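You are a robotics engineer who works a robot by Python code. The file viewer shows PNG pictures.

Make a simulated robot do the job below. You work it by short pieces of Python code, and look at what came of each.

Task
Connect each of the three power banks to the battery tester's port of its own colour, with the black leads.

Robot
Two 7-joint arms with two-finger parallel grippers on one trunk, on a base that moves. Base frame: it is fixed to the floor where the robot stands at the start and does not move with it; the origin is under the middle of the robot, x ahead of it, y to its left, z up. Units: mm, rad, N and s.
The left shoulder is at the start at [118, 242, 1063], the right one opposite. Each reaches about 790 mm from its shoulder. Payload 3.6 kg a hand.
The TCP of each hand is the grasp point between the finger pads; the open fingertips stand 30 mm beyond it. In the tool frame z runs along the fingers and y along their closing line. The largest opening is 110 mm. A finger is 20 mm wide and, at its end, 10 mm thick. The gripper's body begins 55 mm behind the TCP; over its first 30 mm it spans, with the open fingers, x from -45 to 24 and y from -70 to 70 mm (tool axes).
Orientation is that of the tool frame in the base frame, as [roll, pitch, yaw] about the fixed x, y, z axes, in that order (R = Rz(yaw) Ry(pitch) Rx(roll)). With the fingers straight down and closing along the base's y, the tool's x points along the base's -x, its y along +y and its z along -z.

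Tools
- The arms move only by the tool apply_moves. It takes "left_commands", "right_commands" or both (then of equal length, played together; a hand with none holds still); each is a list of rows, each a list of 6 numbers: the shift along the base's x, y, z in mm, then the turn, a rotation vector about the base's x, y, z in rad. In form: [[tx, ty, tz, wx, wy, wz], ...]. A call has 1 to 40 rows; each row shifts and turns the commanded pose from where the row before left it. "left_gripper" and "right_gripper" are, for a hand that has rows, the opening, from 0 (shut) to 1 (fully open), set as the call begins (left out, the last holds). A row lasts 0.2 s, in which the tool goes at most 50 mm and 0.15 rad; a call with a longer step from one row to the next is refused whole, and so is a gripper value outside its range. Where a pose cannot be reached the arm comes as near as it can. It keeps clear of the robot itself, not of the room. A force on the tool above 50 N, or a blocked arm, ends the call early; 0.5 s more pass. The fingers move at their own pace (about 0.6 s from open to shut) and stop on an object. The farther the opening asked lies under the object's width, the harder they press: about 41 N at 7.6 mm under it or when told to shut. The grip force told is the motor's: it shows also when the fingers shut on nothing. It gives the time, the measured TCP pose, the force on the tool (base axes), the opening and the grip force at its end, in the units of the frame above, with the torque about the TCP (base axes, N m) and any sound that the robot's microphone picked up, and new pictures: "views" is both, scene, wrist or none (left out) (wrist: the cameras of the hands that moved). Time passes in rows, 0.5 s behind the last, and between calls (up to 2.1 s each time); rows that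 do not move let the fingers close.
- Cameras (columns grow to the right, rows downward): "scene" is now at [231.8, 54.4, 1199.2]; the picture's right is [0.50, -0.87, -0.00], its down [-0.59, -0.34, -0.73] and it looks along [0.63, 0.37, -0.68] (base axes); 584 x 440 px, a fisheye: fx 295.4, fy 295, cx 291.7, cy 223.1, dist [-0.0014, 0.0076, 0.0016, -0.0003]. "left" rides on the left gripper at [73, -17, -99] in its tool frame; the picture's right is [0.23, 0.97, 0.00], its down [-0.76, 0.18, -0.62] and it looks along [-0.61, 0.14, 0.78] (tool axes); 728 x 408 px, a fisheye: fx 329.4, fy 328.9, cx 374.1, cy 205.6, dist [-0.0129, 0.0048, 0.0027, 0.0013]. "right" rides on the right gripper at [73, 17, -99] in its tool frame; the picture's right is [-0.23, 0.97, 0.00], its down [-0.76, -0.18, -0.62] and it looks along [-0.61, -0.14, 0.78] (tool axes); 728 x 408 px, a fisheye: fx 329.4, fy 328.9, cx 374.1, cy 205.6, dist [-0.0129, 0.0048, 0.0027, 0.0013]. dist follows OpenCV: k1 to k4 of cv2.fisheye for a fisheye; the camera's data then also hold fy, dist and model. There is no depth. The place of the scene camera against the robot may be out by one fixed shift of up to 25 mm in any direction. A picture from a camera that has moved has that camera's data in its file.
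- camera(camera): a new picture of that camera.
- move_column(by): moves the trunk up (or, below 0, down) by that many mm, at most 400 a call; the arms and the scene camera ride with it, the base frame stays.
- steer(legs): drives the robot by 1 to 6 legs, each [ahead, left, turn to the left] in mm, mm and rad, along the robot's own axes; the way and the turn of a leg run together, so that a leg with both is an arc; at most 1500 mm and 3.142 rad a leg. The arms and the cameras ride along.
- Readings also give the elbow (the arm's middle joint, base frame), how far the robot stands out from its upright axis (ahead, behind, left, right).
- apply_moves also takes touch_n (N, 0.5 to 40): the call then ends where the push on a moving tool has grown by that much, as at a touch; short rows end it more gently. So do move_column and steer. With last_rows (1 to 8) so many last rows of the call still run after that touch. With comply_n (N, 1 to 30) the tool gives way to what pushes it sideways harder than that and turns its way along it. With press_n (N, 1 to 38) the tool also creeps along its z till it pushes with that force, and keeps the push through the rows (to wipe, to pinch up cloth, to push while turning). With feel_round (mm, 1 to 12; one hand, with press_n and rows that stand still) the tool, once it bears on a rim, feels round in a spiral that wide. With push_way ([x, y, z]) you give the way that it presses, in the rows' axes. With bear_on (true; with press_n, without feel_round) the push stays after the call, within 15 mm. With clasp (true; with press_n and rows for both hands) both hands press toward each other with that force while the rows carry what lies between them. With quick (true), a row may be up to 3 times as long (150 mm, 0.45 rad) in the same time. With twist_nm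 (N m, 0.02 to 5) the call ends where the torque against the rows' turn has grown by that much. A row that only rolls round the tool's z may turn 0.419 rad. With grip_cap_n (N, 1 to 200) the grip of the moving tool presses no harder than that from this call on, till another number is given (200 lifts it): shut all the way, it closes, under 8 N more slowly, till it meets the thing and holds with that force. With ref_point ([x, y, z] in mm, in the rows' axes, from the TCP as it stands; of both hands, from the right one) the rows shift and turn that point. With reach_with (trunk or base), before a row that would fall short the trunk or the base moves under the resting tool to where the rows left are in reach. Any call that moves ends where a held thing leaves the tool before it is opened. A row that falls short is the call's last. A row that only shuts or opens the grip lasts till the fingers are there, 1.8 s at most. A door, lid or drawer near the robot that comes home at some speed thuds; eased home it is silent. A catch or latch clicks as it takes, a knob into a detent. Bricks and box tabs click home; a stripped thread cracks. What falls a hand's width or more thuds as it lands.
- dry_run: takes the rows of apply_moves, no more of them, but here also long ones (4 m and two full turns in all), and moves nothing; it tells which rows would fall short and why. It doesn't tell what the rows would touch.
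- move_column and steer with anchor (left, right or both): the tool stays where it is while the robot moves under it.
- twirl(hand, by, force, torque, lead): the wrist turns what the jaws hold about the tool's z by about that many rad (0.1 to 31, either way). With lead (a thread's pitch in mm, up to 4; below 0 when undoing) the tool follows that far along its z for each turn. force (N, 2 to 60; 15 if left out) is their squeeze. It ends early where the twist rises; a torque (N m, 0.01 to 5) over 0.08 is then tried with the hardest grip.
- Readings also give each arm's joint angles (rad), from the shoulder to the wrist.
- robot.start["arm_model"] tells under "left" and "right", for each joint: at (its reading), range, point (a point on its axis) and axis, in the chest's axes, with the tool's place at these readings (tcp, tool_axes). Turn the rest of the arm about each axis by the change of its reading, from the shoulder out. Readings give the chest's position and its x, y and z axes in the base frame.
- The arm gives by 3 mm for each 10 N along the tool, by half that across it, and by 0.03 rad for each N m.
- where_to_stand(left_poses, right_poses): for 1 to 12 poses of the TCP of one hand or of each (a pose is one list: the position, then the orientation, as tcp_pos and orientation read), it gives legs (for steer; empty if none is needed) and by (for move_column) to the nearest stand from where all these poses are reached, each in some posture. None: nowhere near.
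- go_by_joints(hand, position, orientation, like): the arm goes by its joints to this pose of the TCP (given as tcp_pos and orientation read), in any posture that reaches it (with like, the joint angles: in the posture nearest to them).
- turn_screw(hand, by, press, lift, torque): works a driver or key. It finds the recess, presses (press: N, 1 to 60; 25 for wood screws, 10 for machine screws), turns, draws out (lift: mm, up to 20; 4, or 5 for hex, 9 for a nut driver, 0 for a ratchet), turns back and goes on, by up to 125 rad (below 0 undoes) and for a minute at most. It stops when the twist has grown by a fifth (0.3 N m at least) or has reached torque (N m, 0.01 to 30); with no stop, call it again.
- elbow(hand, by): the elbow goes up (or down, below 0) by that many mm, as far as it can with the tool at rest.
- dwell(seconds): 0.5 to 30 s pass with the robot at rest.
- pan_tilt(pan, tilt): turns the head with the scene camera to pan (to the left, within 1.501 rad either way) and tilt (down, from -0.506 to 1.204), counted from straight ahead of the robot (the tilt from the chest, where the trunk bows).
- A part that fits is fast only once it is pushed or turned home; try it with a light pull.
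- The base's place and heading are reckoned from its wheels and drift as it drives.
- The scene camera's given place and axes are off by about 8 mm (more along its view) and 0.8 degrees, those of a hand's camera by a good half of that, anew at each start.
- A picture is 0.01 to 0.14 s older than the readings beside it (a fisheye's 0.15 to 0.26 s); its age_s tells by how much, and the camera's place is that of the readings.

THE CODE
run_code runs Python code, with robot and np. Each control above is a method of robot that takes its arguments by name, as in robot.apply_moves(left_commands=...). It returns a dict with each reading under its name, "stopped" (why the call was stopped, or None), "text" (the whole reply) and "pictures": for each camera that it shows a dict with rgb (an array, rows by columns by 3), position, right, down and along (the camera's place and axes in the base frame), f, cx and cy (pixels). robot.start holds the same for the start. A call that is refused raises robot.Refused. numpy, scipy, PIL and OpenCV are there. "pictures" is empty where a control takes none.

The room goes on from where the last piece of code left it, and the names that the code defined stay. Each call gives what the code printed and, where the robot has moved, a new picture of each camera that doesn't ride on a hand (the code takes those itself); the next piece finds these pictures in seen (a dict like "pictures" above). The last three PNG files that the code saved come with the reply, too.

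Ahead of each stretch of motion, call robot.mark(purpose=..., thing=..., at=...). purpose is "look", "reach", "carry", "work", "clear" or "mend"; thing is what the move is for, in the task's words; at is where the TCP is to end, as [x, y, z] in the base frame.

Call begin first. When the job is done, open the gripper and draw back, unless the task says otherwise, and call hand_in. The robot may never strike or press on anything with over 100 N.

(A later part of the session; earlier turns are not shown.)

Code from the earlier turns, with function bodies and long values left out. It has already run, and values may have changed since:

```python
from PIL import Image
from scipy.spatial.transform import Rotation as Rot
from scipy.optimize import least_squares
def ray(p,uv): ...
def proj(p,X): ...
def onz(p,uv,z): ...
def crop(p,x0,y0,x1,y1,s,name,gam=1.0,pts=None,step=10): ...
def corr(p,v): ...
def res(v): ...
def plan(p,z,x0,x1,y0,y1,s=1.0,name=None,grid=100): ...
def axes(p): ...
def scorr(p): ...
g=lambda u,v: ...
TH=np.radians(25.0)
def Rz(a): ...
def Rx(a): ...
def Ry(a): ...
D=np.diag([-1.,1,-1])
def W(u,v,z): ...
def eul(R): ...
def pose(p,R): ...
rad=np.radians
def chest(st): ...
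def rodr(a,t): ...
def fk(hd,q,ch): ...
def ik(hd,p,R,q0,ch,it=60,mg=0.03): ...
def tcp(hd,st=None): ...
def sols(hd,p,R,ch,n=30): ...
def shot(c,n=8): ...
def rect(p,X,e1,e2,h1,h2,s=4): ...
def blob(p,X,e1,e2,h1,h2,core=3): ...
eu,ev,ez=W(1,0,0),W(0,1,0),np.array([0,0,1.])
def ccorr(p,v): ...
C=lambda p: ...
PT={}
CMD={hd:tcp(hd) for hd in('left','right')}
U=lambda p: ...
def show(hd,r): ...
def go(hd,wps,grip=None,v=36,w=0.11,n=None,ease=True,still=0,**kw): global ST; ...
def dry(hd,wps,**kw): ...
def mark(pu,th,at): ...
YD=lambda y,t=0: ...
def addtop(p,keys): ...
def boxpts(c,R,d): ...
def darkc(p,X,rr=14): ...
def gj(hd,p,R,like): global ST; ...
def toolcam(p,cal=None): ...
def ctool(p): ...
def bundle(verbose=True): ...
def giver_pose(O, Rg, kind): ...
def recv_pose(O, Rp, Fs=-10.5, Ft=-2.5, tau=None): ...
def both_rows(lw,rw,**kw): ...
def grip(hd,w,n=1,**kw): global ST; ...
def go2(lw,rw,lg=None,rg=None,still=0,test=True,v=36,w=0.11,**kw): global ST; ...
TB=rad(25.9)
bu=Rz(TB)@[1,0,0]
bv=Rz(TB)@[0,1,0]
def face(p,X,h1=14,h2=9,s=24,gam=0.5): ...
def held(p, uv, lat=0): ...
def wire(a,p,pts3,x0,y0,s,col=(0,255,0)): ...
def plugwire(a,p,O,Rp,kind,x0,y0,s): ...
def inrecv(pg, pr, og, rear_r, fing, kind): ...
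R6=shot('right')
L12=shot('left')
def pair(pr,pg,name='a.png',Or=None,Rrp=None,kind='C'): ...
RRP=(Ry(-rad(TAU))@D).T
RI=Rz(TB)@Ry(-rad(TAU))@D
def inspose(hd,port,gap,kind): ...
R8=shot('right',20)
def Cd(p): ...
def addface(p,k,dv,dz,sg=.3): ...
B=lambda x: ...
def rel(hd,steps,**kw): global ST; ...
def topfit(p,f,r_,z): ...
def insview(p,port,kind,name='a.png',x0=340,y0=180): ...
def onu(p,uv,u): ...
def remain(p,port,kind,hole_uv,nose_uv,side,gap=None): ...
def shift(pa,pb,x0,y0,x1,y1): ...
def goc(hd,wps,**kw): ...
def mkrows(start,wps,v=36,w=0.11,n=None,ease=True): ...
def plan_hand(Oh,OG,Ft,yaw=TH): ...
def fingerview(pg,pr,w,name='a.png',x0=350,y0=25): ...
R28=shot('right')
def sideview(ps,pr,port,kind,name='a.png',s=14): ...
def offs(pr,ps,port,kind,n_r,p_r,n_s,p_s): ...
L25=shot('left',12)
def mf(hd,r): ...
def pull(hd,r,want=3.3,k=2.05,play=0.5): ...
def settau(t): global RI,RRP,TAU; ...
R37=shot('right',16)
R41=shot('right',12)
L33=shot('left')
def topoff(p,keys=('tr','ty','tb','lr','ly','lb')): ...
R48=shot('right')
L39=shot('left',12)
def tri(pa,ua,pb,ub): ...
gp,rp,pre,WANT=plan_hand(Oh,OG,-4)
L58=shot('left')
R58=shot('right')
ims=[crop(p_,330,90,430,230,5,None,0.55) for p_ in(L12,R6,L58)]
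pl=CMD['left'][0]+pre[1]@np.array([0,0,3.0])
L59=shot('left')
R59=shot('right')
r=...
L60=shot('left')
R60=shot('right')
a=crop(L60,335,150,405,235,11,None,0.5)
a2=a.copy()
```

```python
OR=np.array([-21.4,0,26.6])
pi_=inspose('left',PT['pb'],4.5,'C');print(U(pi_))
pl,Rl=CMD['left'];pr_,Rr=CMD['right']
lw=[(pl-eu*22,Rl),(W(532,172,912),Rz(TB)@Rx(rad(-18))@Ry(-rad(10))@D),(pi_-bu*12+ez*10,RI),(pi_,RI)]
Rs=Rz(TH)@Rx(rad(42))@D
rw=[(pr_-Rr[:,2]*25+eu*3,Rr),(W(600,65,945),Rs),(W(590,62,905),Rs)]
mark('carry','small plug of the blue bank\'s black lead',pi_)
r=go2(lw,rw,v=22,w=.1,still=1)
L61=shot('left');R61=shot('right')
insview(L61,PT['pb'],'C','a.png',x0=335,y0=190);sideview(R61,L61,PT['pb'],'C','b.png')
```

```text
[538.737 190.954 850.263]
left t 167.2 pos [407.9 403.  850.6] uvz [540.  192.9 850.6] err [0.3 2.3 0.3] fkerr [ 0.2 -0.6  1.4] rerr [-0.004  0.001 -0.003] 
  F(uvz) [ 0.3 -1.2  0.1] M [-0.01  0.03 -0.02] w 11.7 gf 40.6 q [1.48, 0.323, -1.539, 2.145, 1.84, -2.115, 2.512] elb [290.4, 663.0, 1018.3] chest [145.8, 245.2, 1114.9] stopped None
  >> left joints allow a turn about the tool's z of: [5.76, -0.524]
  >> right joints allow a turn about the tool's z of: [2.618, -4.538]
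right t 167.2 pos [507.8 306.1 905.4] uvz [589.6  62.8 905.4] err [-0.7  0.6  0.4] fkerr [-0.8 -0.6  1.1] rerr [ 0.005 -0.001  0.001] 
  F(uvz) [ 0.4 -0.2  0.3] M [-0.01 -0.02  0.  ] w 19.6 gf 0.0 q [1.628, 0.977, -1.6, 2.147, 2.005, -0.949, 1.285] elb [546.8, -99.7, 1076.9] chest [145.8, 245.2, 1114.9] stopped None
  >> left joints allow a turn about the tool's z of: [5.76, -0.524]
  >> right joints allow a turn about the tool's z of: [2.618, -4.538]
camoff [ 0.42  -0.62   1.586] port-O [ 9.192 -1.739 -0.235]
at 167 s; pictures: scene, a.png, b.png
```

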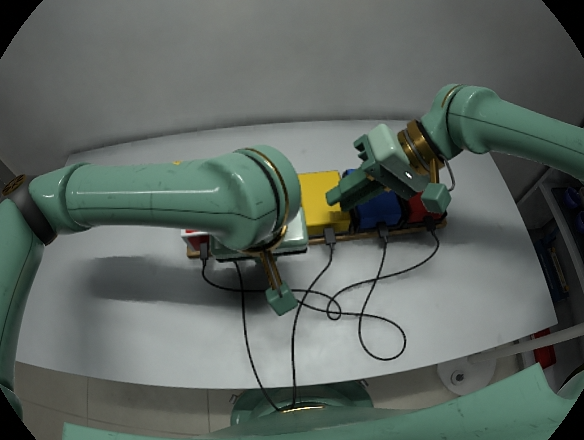

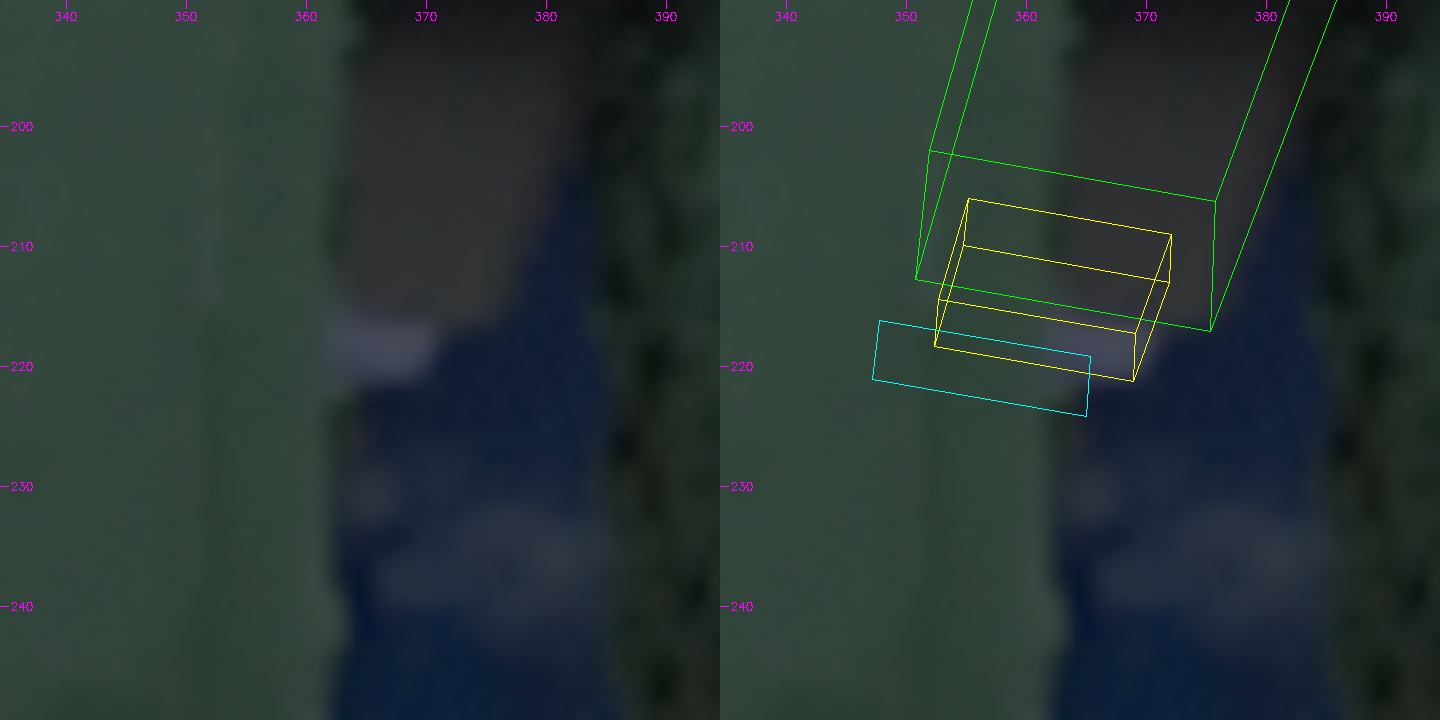

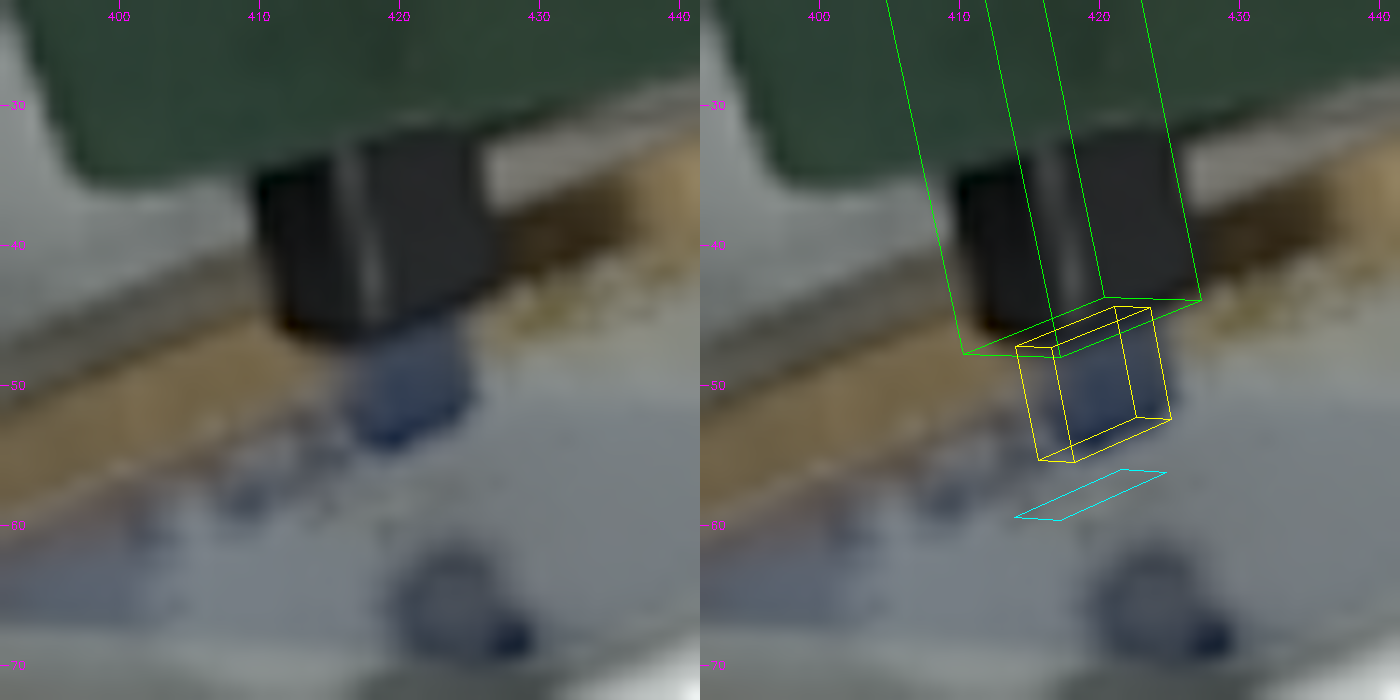

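```python
L61=shot('left',30);R61=shot('right',30)
def enh(p,x0,y0,x1,y1,s,lo,hi,chn=None):
    a=p['rgb'].copy()
    if chn is not None:a=np.repeat((a@np.array(chn,float))[...,None],3,2)
    return crop(np.clip((a-lo)/(hi-lo),0,1)*255,x0,y0,x1,y1,s,None,1.0,step=5)
print(np.round(L61['rgb'][216:236,360:372].mean(2),1))
a=enh(L61,350,208,385,243,20,0,25);b=enh(L61,350,208,385,243,20,2,16,(.3,.59,.11))
wire(a,C(L61),boxpts(PT['pb'],Rz(TB),(0,9,3.2)),350,208,20,(0,255,255))
Image.fromarray(np.hstack([a,b])).save('a.png')
m=R61['rgb'][56:62,416:426].mean();print(m)
a=enh(R61,402,40,437,75,20,m-30,m+20);b=enh(R61,402,40,437,75,20,m-15,m+10,(.3,.59,.11))
wire(a,C(R61),boxpts(PT['pb'],Rz(TB),(0,9,3.2)),402,40,20,(0,255,255))
Image.fromarray(np.hstack([a,b])).save('b.png')
Image.fromarray(np.vstack([crop(L61,200,60,600,300,3,None,.6,step=50,pts=[proj(C(L61),PT[k]) for k in('py','pr','pb')]),crop(R61,280,0,680,160,3,None,.7,step=50,pts=[proj(C(R61),PT[k]) for k in('py','pr','pb')])])).save('c.png')
```

```text
[[18.3 20.  22.2 22.8 21.4 19.4 18.5 18.1 17.  16.9 16.5 14.8]
 [18.5 20.3 24.  25.6 25.5 24.9 24.7 24.9 24.8 24.5 21.9 16.3]
 [18.2 20.3 24.  26.2 26.9 27.6 27.8 28.1 28.3 27.4 23.7 15.2]
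 [18.2 20.1 22.8 24.8 25.7 27.1 27.6 28.2 27.8 25.6 20.5 11.5]
 [18.4 19.6 21.6 22.5 22.8 23.9 24.8 25.5 24.5 21.4 15.7  9.2]
 [18.2 19.6 21.1 20.8 18.7 17.5 17.4 17.5 16.8 14.7 10.6  7.8]
 [18.2 19.  19.6 17.5 13.5 10.1  8.8  8.2  8.3  8.3  7.8  7.2]
 [18.  17.6 15.1 11.8  8.6  6.5  5.8  5.6  5.8  6.6  6.9  7.1]
 [18.  16.5 11.8  8.4  7.3  6.4  5.9  6.   6.4  6.7  7.3  7. ]
 [18.1 16.2 11.   8.4  8.4  7.5  6.3  6.7  6.9  7.2  7.4  7.7]
 [18.2 16.5 11.5  9.3  9.7  8.2  7.2  7.   7.3  7.9  8.2  8.5]
 [18.3 17.  12.2  9.7  9.6  8.6  7.5  7.4  7.8  8.8  9.3  9.6]
 [18.4 17.6 12.5  9.8  9.5  9.7  9.4  9.   8.8  9.1  9.9 10.2]
 [18.5 17.6 13.   9.9 10.5 12.  11.9 11.   9.9  9.8 10.1 10.7]
 [18.7 18.1 13.4 10.5 11.6 13.7 13.7 11.9 10.6 10.3 10.7 11.2]
 [18.7 18.  13.4 10.8 12.4 14.4 14.2 13.  10.9 10.1 10.5 11. ]
 [18.8 18.3 13.4 10.8 11.8 13.5 13.7 12.6 10.9 10.1 10.2 10.6]
 [18.9 18.3 13.1  9.8 10.  11.  10.6  9.5  9.3  9.7 10.3 11. ]
 [19.2 18.2 12.8  8.5  8.3  8.3  7.8  7.4  7.8  9.4 10.9 11.4]
 [19.4 18.7 12.6  7.6  7.2  6.8  6.9  7.5  8.4 10.  11.2 11.6]]
79.30797
at 167 s; pictures: a.png, b.png, c.png
```

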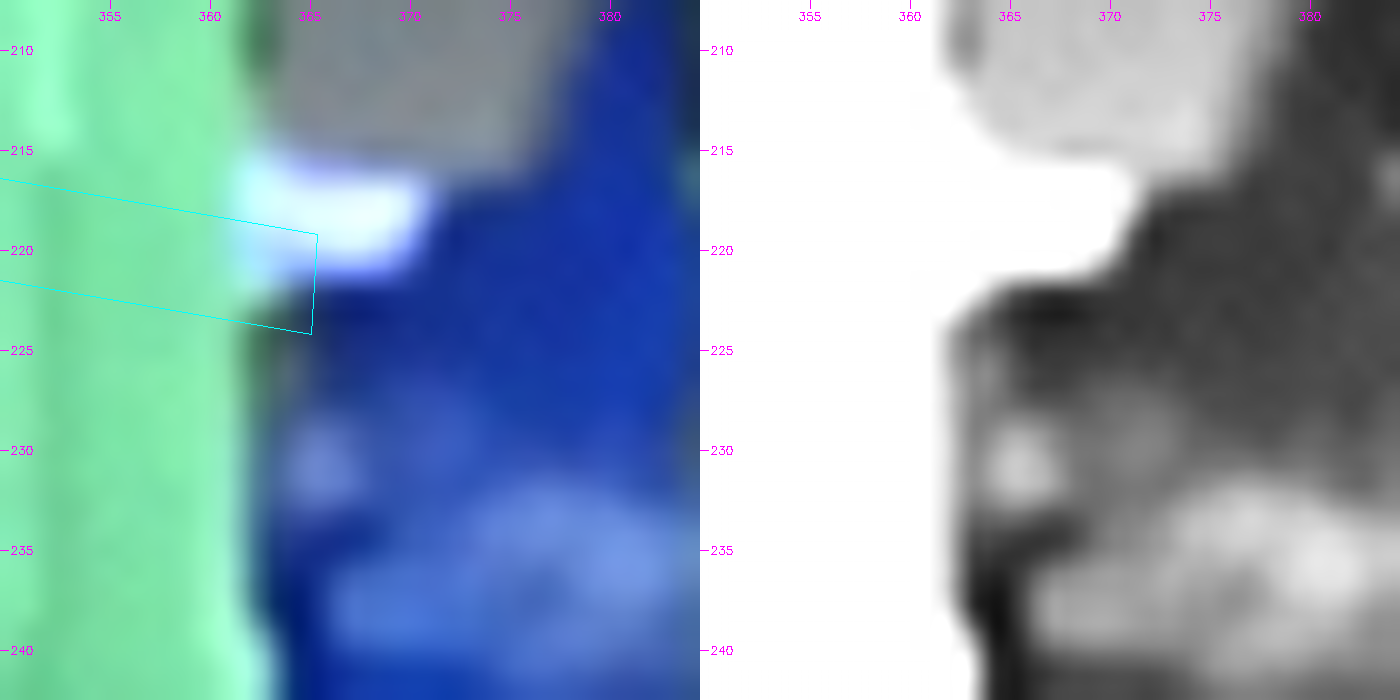

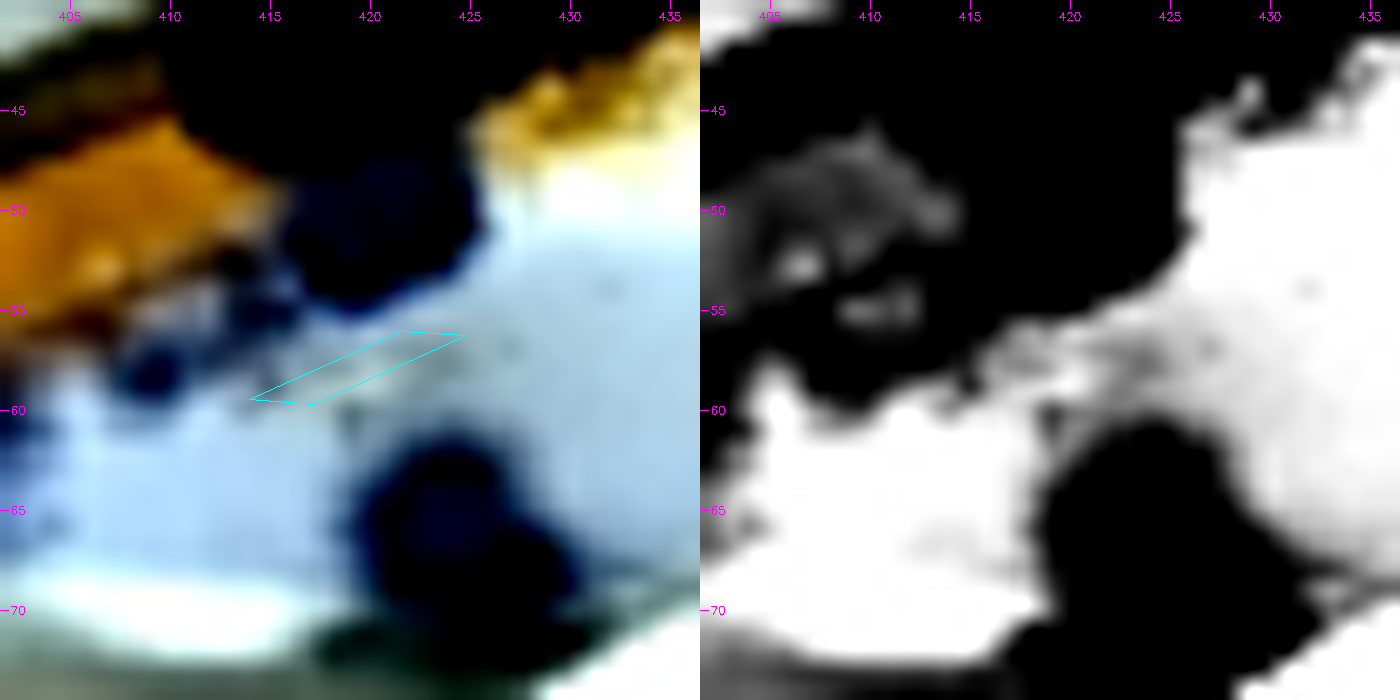

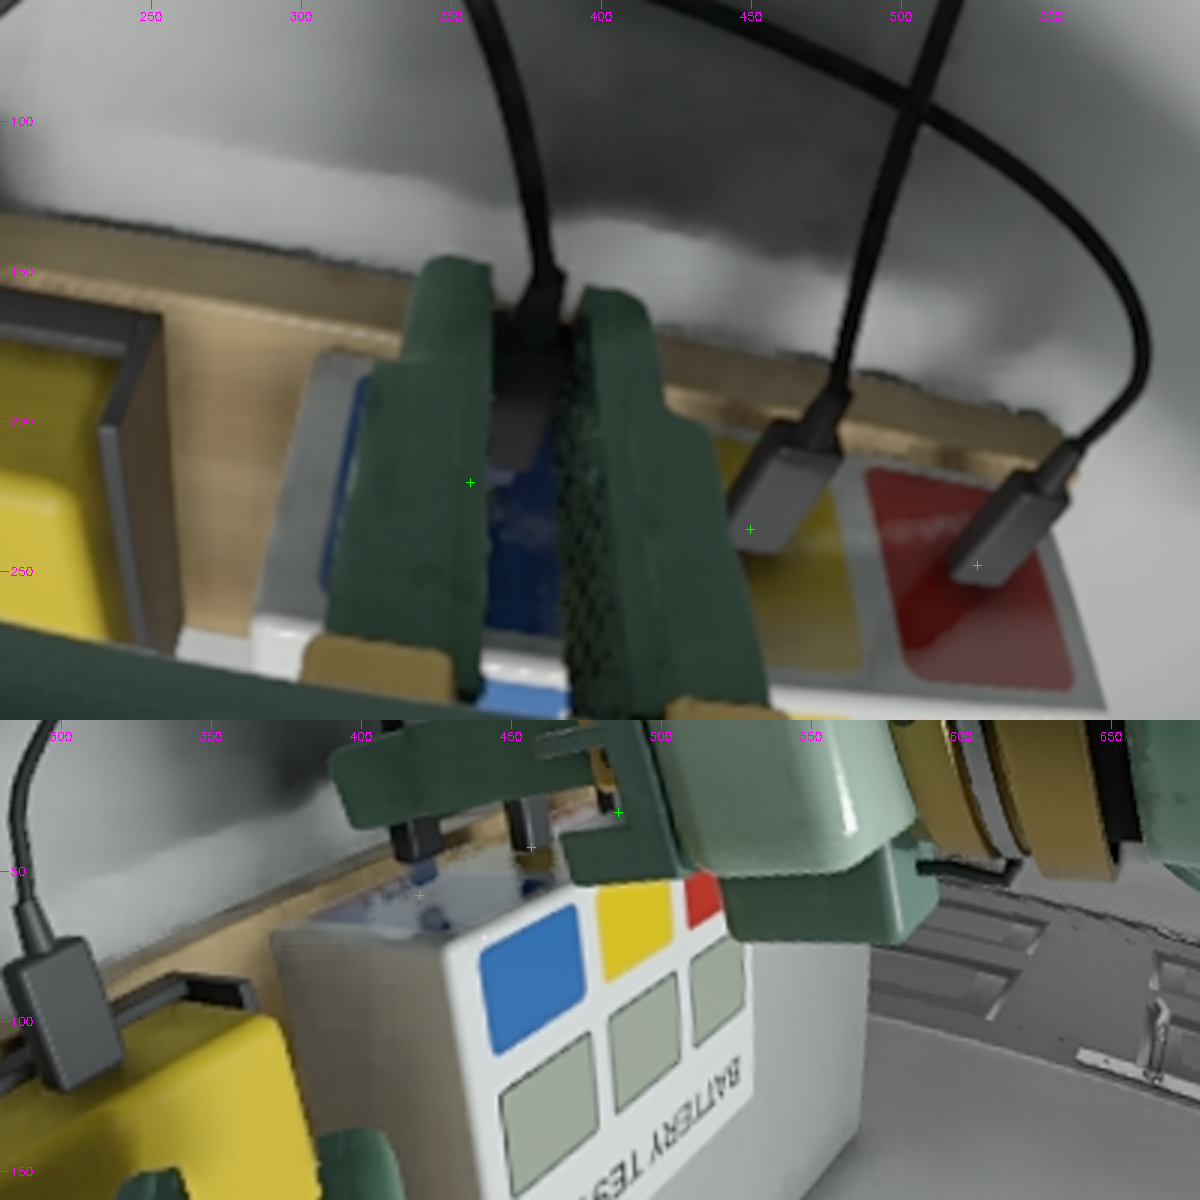

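```python
def seatview(p,O,R,s=11,hw=32,gam=.55):
    c=proj(C(p),O-R[:,0]*12).astype(int);x0,y0=max(c[0]-hw,0),max(c[1]-hw,0)
    a=crop(p,x0,y0,x0+2*hw,y0+2*hw,s,None,gam);plugwire(a,C(p),O,R,'C',x0,y0,s);return a
t_,R_=ctool(L61);Oc=t_+R_@OR
Image.fromarray(np.hstack([seatview(L61,PT['py'],Rz(TB)),seatview(L61,PT['pr'],Rz(TB))])).save('a.png')
Image.fromarray(np.hstack([seatview(R61,Oc,R_@RRP),seatview(R61,PT['py'],Rz(TB))])).save('b.png')
Image.fromarray(seatview(L61,Oc,R_@RRP,s=13,hw=36,gam=.42)).save('c.png')
print(B(PT['py']-PT['pb']),B(PT['pr']-PT['py']))
for p_ in(L61,R61):print([np.round(proj(C(p_),PT['pb']+d)-proj(C(p_),PT['pb']),2) for d in(bu,bv,ez)])
```

```text
[ 0.234 50.259 -0.068] [ 0.038 50.508  0.063]
[array([-0.37,  1.21]), array([1.97, 0.34]), array([-0.14,  1.57])]
[array([0.24, 1.23]), array([ 0.84, -0.38]), array([1.01, 0.06])]
at 167 s; pictures: a.png, b.png, c.png
```

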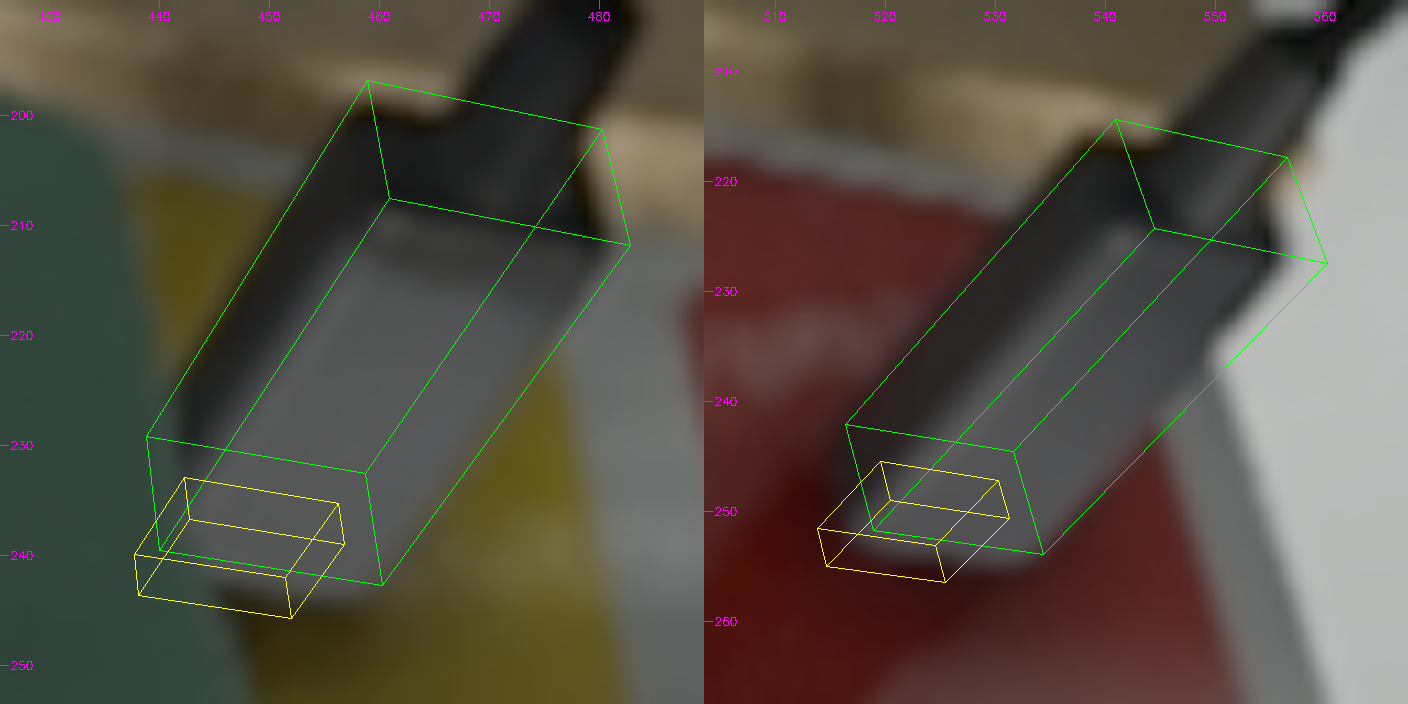

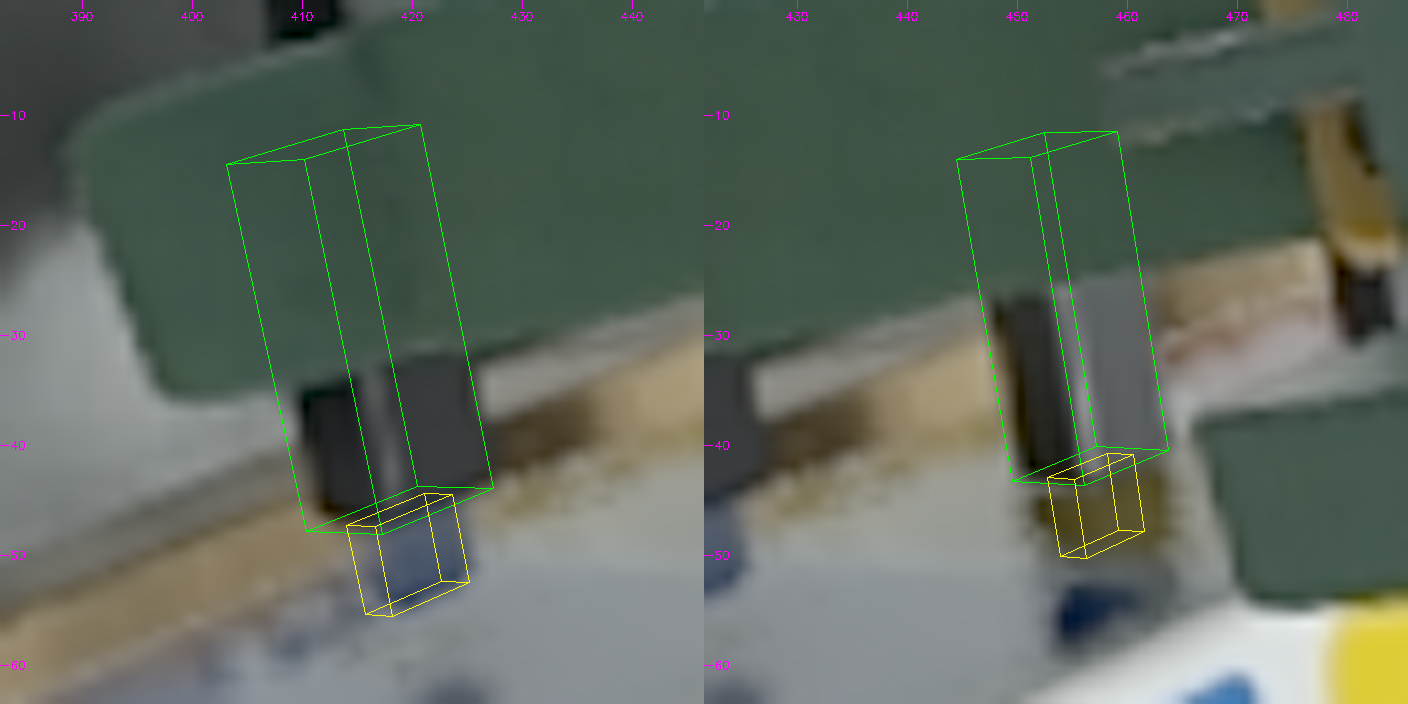

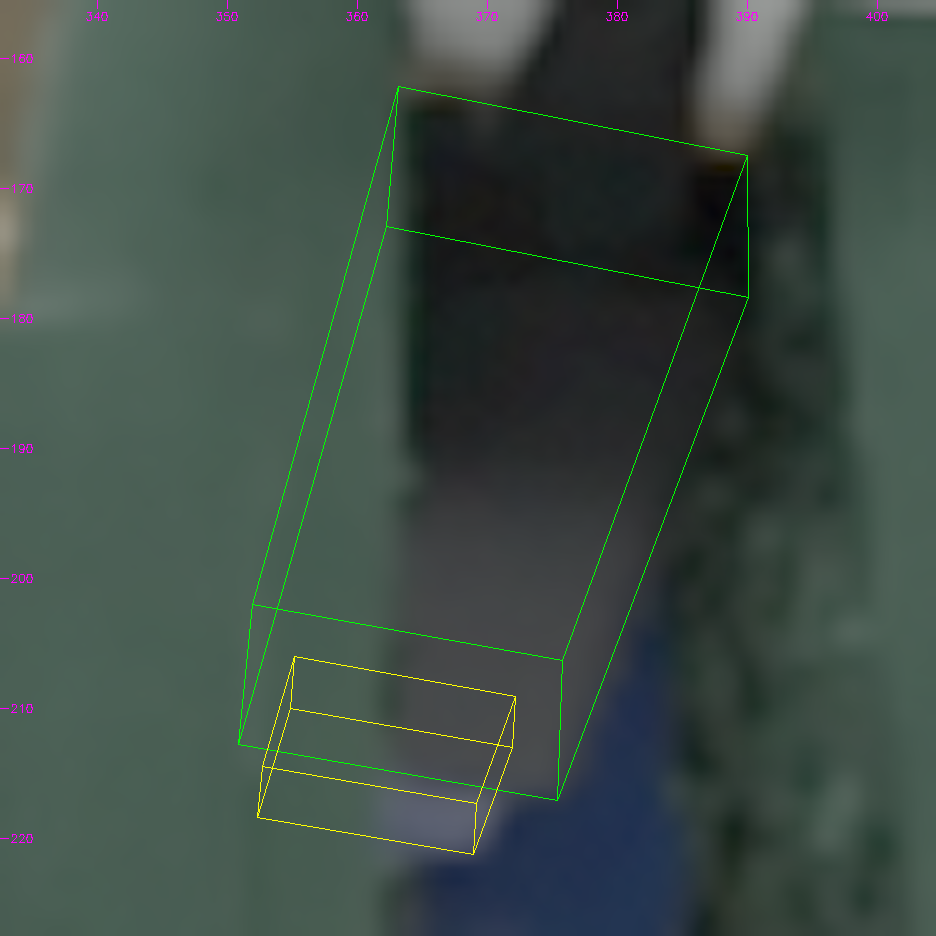

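```python
mark('carry','small plug of the blue bank\'s black lead',CMD['left'][0]+bu*2.2-bv*1.7)
r=rel('left',[(1.1,-.8,.25),(1.1,-.7,.25),(0,0,0)])
L62=shot('left',24);R62=shot('right',24)
def views(Lp,Rp):
    a=enh(Lp,350,208,385,243,20,0,32);wire(a,C(Lp),boxpts(PT['pb'],Rz(TB),(0,9,3.2)),350,208,20,(0,255,255))
    b=enh(Rp,402,40,437,75,20,20,100);wire(b,C(Rp),boxpts(PT['pb'],Rz(TB),(0,9,3.2)),402,40,20,(0,255,255))
    Image.fromarray(np.hstack([a,b])).save('a.png')
    t_,R_=ctool(Lp);print('port-O',B(PT['pb']-t_-R_@OR))
views(L62,R62)
print(shift(L61,L62,446,195,490,250),shift(L61,L62,510,210,565,262),shift(R61,R62,393,22,430,47))
```

```text
left t 168.2 pos [410.3 400.3 850.6] uvz [541.  189.4 850.6] err [ 0.1 -0.1 -0.2] fkerr [ 0.7 -0.6  1.2] rerr [-0.005  0.002 -0.003] 
  F(uvz) [-0.5 -0.4  1.1] M [-0.    0.04 -0.02] w 11.7 gf 40.8 q [1.48, 0.319, -1.536, 2.135, 1.838, -2.114, 2.503] elb [289.0, 662.4, 1017.0] chest [145.9, 245.2, 1114.9] stopped None
  >> left joints allow a turn about the tool's z of: [5.76, -0.524]
  moved [ 0.98  -3.477  0.   ]
port-O [ 7.353 -0.14  -0.323]
[ 4.47  -2.337] [ 3.413 -2.058] [-1.319  1.301]
at 168 s; pictures: scene, a.png
```

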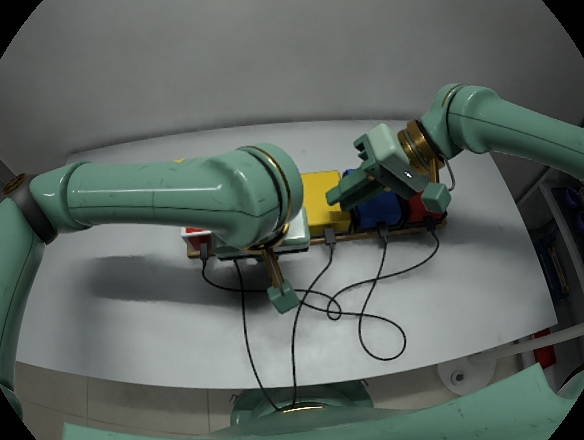

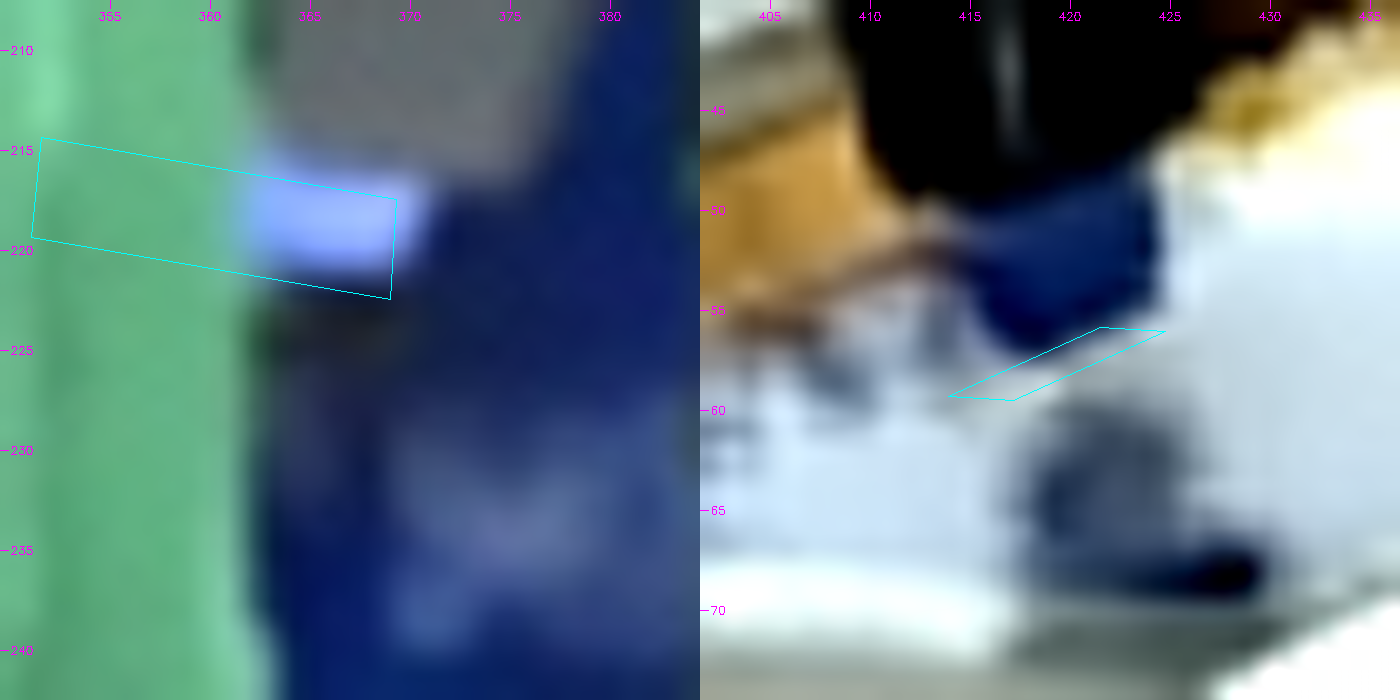

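```python
ims=[]
for p_ in(R37,R41,R8,L39,L25,L33):
    c=proj(C(p_),PT['pb']).astype(int);x0,y0=max(c[0]-17,0),max(c[1]-17,0);print(c)
    if y0>370 or x0>690:ims.append(np.zeros((476,476,3),np.uint8));continue
    hi=np.percentile(p_['rgb'][y0:y0+34,x0:x0+34],97)
    a=enh(p_,x0,y0,x0+34,y0+34,14,0,hi);wire(a,C(p_),boxpts(PT['pb'],Rz(TB),(0,9,3.2)),x0,y0,14,(0,255,255));ims.append(a)
Image.fromarray(np.vstack([np.hstack(ims[:3]),np.hstack(ims[3:])])).save('a.png')
Image.fromarray(np.hstack([seatview(L62,PT['py'],Rz(TB)),seatview(L62,PT['pr'],Rz(TB))])).save('b.png')
```

```text
[291 225]
[282 209]
[224 239]
[621 265]
[534 250]
[362   4]
at 168 s; pictures: a.png, b.png
```

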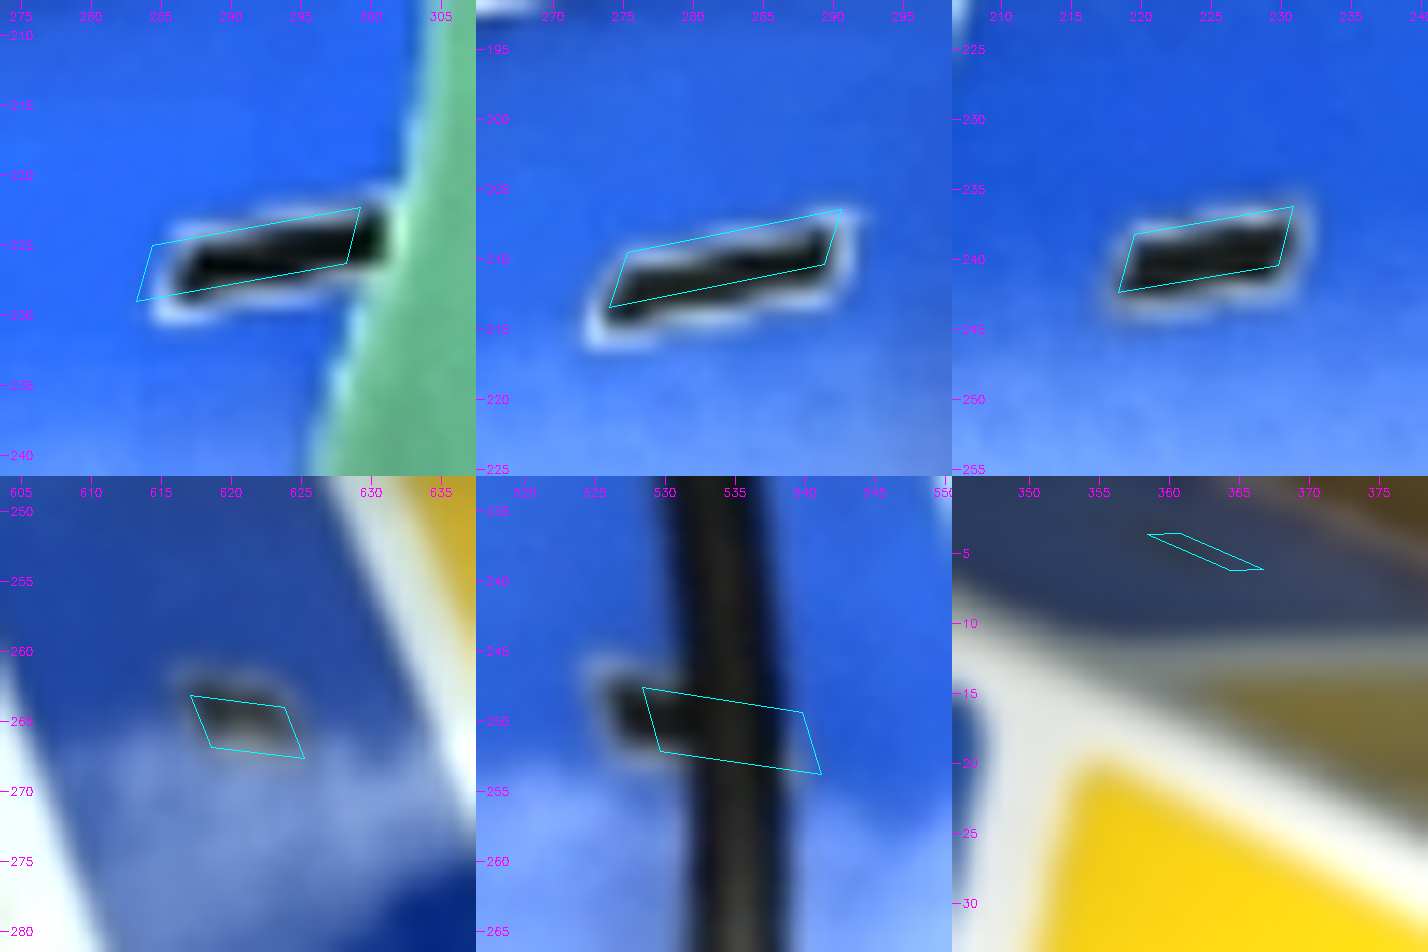

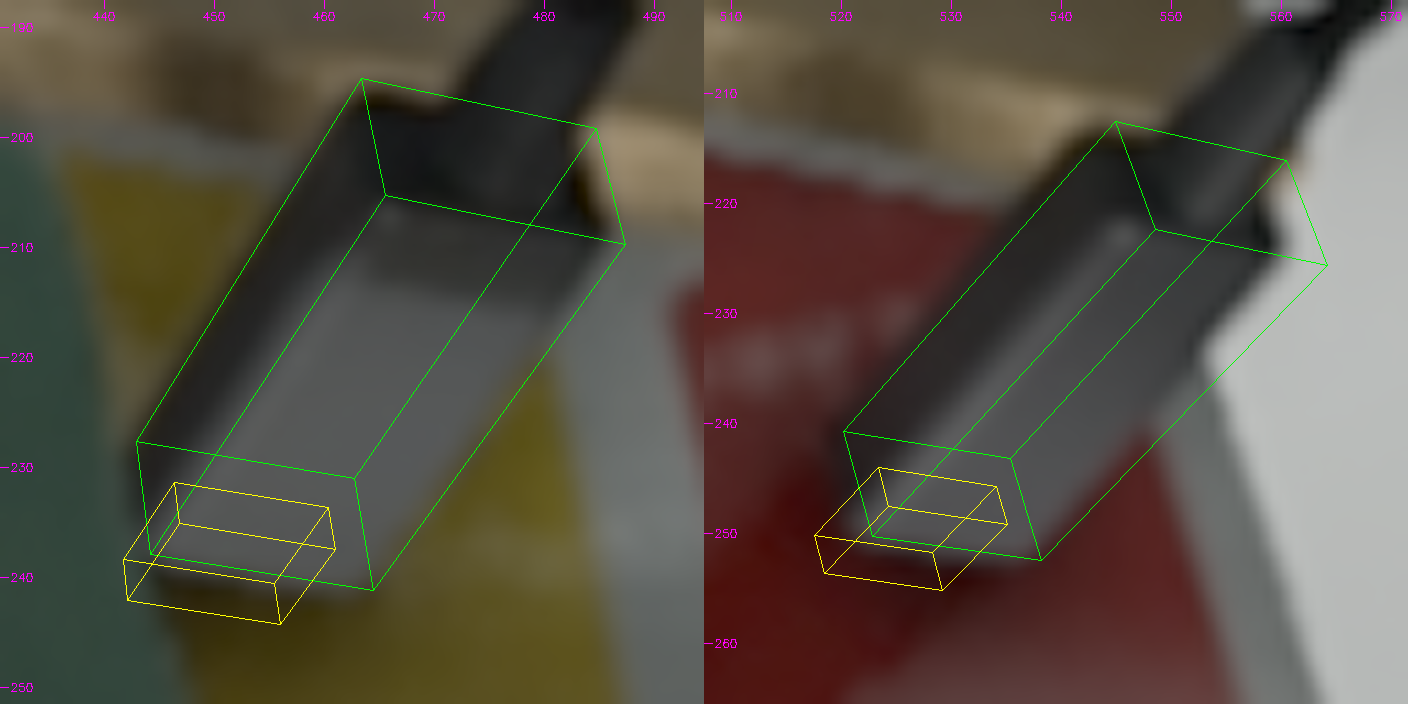

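```python
mark('work','small plug into the battery tester\'s blue port',CMD['left'][0]+bu*9)
r=rel('left',[(1.2,-.2,.15),(1.2,0,0),(1.1,0,0),(1.,0,0),(0,0,0),(0,0,0)]);print(mf('left',r))
L63=shot('left',16);R63=shot('right',16);views(L63,R63)
print(shift(L62,L63,450,195,494,250),shift(L62,L63,514,210,569,262))
```

```text
left t 169.4 pos [412.7 400.7 849.8] uvz [543.4 188.7 849.8] err [-1.6 -1.4 -1.1] fkerr [-1.7 -2.8  1.1] rerr [-0.004  0.007 -0.004] 
  F(uvz) [-3.6  1.5 -0.4] M [-0.03  0.2   0.07] w 11.7 gf 41.2 q [1.48, 0.316, -1.532, 2.122, 1.845, -2.11, 2.492] elb [292.1, 659.7, 1016.1] chest [145.7, 245.1, 1114.9] stopped None
  >> left_mean force: [-3.06, -0.95, -0.06]
  >> right_mean force: [0.18, -0.03, -0.1]
  >> left joints allow a turn about the tool's z of: [5.76, -0.524]
  moved [ 2.334 -0.689 -0.8  ]
[-3.168  0.482 -0.06 ]
port-O [ 5.973  1.304 -0.063]
[ 2.228 -0.991] [ 2.513 -1.018]
at 169 s; pictures: scene, a.png
```

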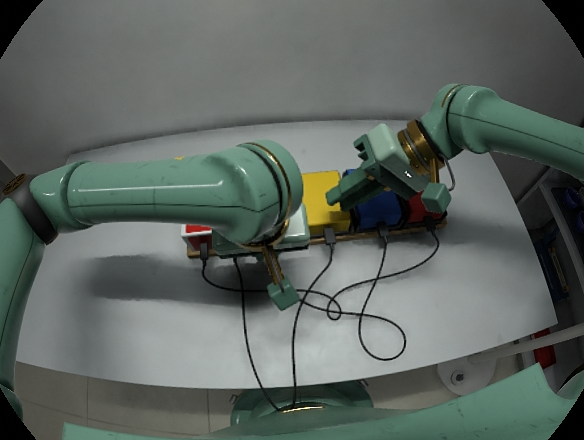

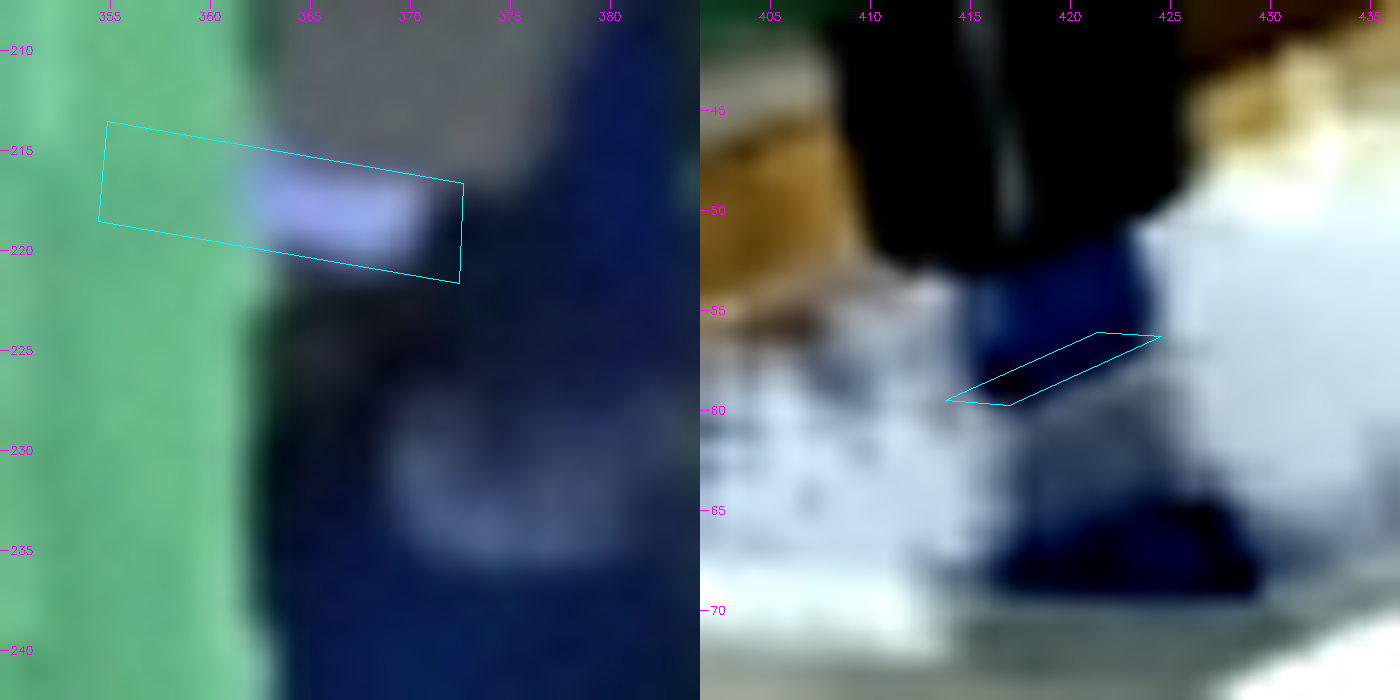

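```python
def motion(La,Lb,Ra,Rb):
    # nose displacement between two picture pairs
    t_,R_=ctool(La);N=t_+R_@OR+bu*6.5
    P3=[PT['py']-bu*14,PT['pr']-bu*14,PT['pb']-bv*30+ez*28,PT['pb']-bv*28-ez*25,PT['by']-bu*15]
    obs=[]
    for X in P3:
        c=proj(C(La),X).astype(int)
        x0,x1=c[0]-20,c[0]+20
        if 280<c[0]<330:x0,x1=c[0]-22,min(c[0]+8,299 if c[1]>230 else 318)
        if 430<c[0]<490:x0=max(x0,448)
        obs.append(shift(La,Lb,x0,c[1]-20,x1,c[1]+(20 if c[1]<250 else 10)))
    sb=shift(Ra,Rb,440,68,520,110);sp=shift(Ra,Rb,405,34,428,50)-sb;sf=shift(Ra,Rb,390,20,412,40)-sb
    print(np.round(obs,2).tolist(),sb,sp,sf)
    def f(x):
        r=[]
        for X,o in zip(P3,obs):r+=list(proj(C(La),N+Rot.from_rotvec(-x[3:]).apply(X-N)-x[:3])-proj(C(La),X)-o)
        Q=N-bu*10;r+=list(proj(C(Ra),Q+x[:3])-proj(C(Ra),Q)-sp)
        return np.r_[r,x[3:]*15]
    o=least_squares(f,np.zeros(6));print('nose moved',B(o.x[:3]),'rot',B(o.x[3:]),np.round(o.fun,2));return B(o.x[:3])
motion(L61,L62,R61,R62);motion(L62,L63,R62,R63)
Image.fromarray(np.hstack([crop(p_,400,25,440,75,12,None,.7,step=5) for p_ in(R61,R62,R63)])).save('a.png')
Image.fromarray(np.hstack([enh(p_,355,208,385,238,16,0,22) for p_ in(L61,L62,shot('left',40))])).save('b.png')
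```

```text
[[4.11, -1.54], [3.26, -2.2], [3.6, -2.58], [4.55, -2.52], [4.09, -3.12]] [-0.413 -0.367] [-0.697  2.248] [-0.845  2.409]
nose moved [ 1.185 -1.807  0.99 ] rot [-0.006 -0.005 -0.003] [-0.05 -0.45  0.33  0.68  0.53 -0.17 -0.43  0.06 -0.2   0.16  0.46 -0.11 -0.05 -0.11 -0.04]
[[0.84, 0.78], [2.39, -1.09], [-0.42, -0.88], [-0.1, -1.8], [-1.36, -2.43]] [-0.014  0.293] [-0.595  2.364] [0.251 3.439]
nose moved [ 1.795  0.113 -0.829] rot [-0.003 -0.005  0.002] [ 0.73 -1.33 -0.4   1.03 -0.23  0.16  0.13  0.1  -0.08  0.25  0.31 -0.18 -0.   -0.08  0.03]
at 169 s; pictures: a.png, b.png
```

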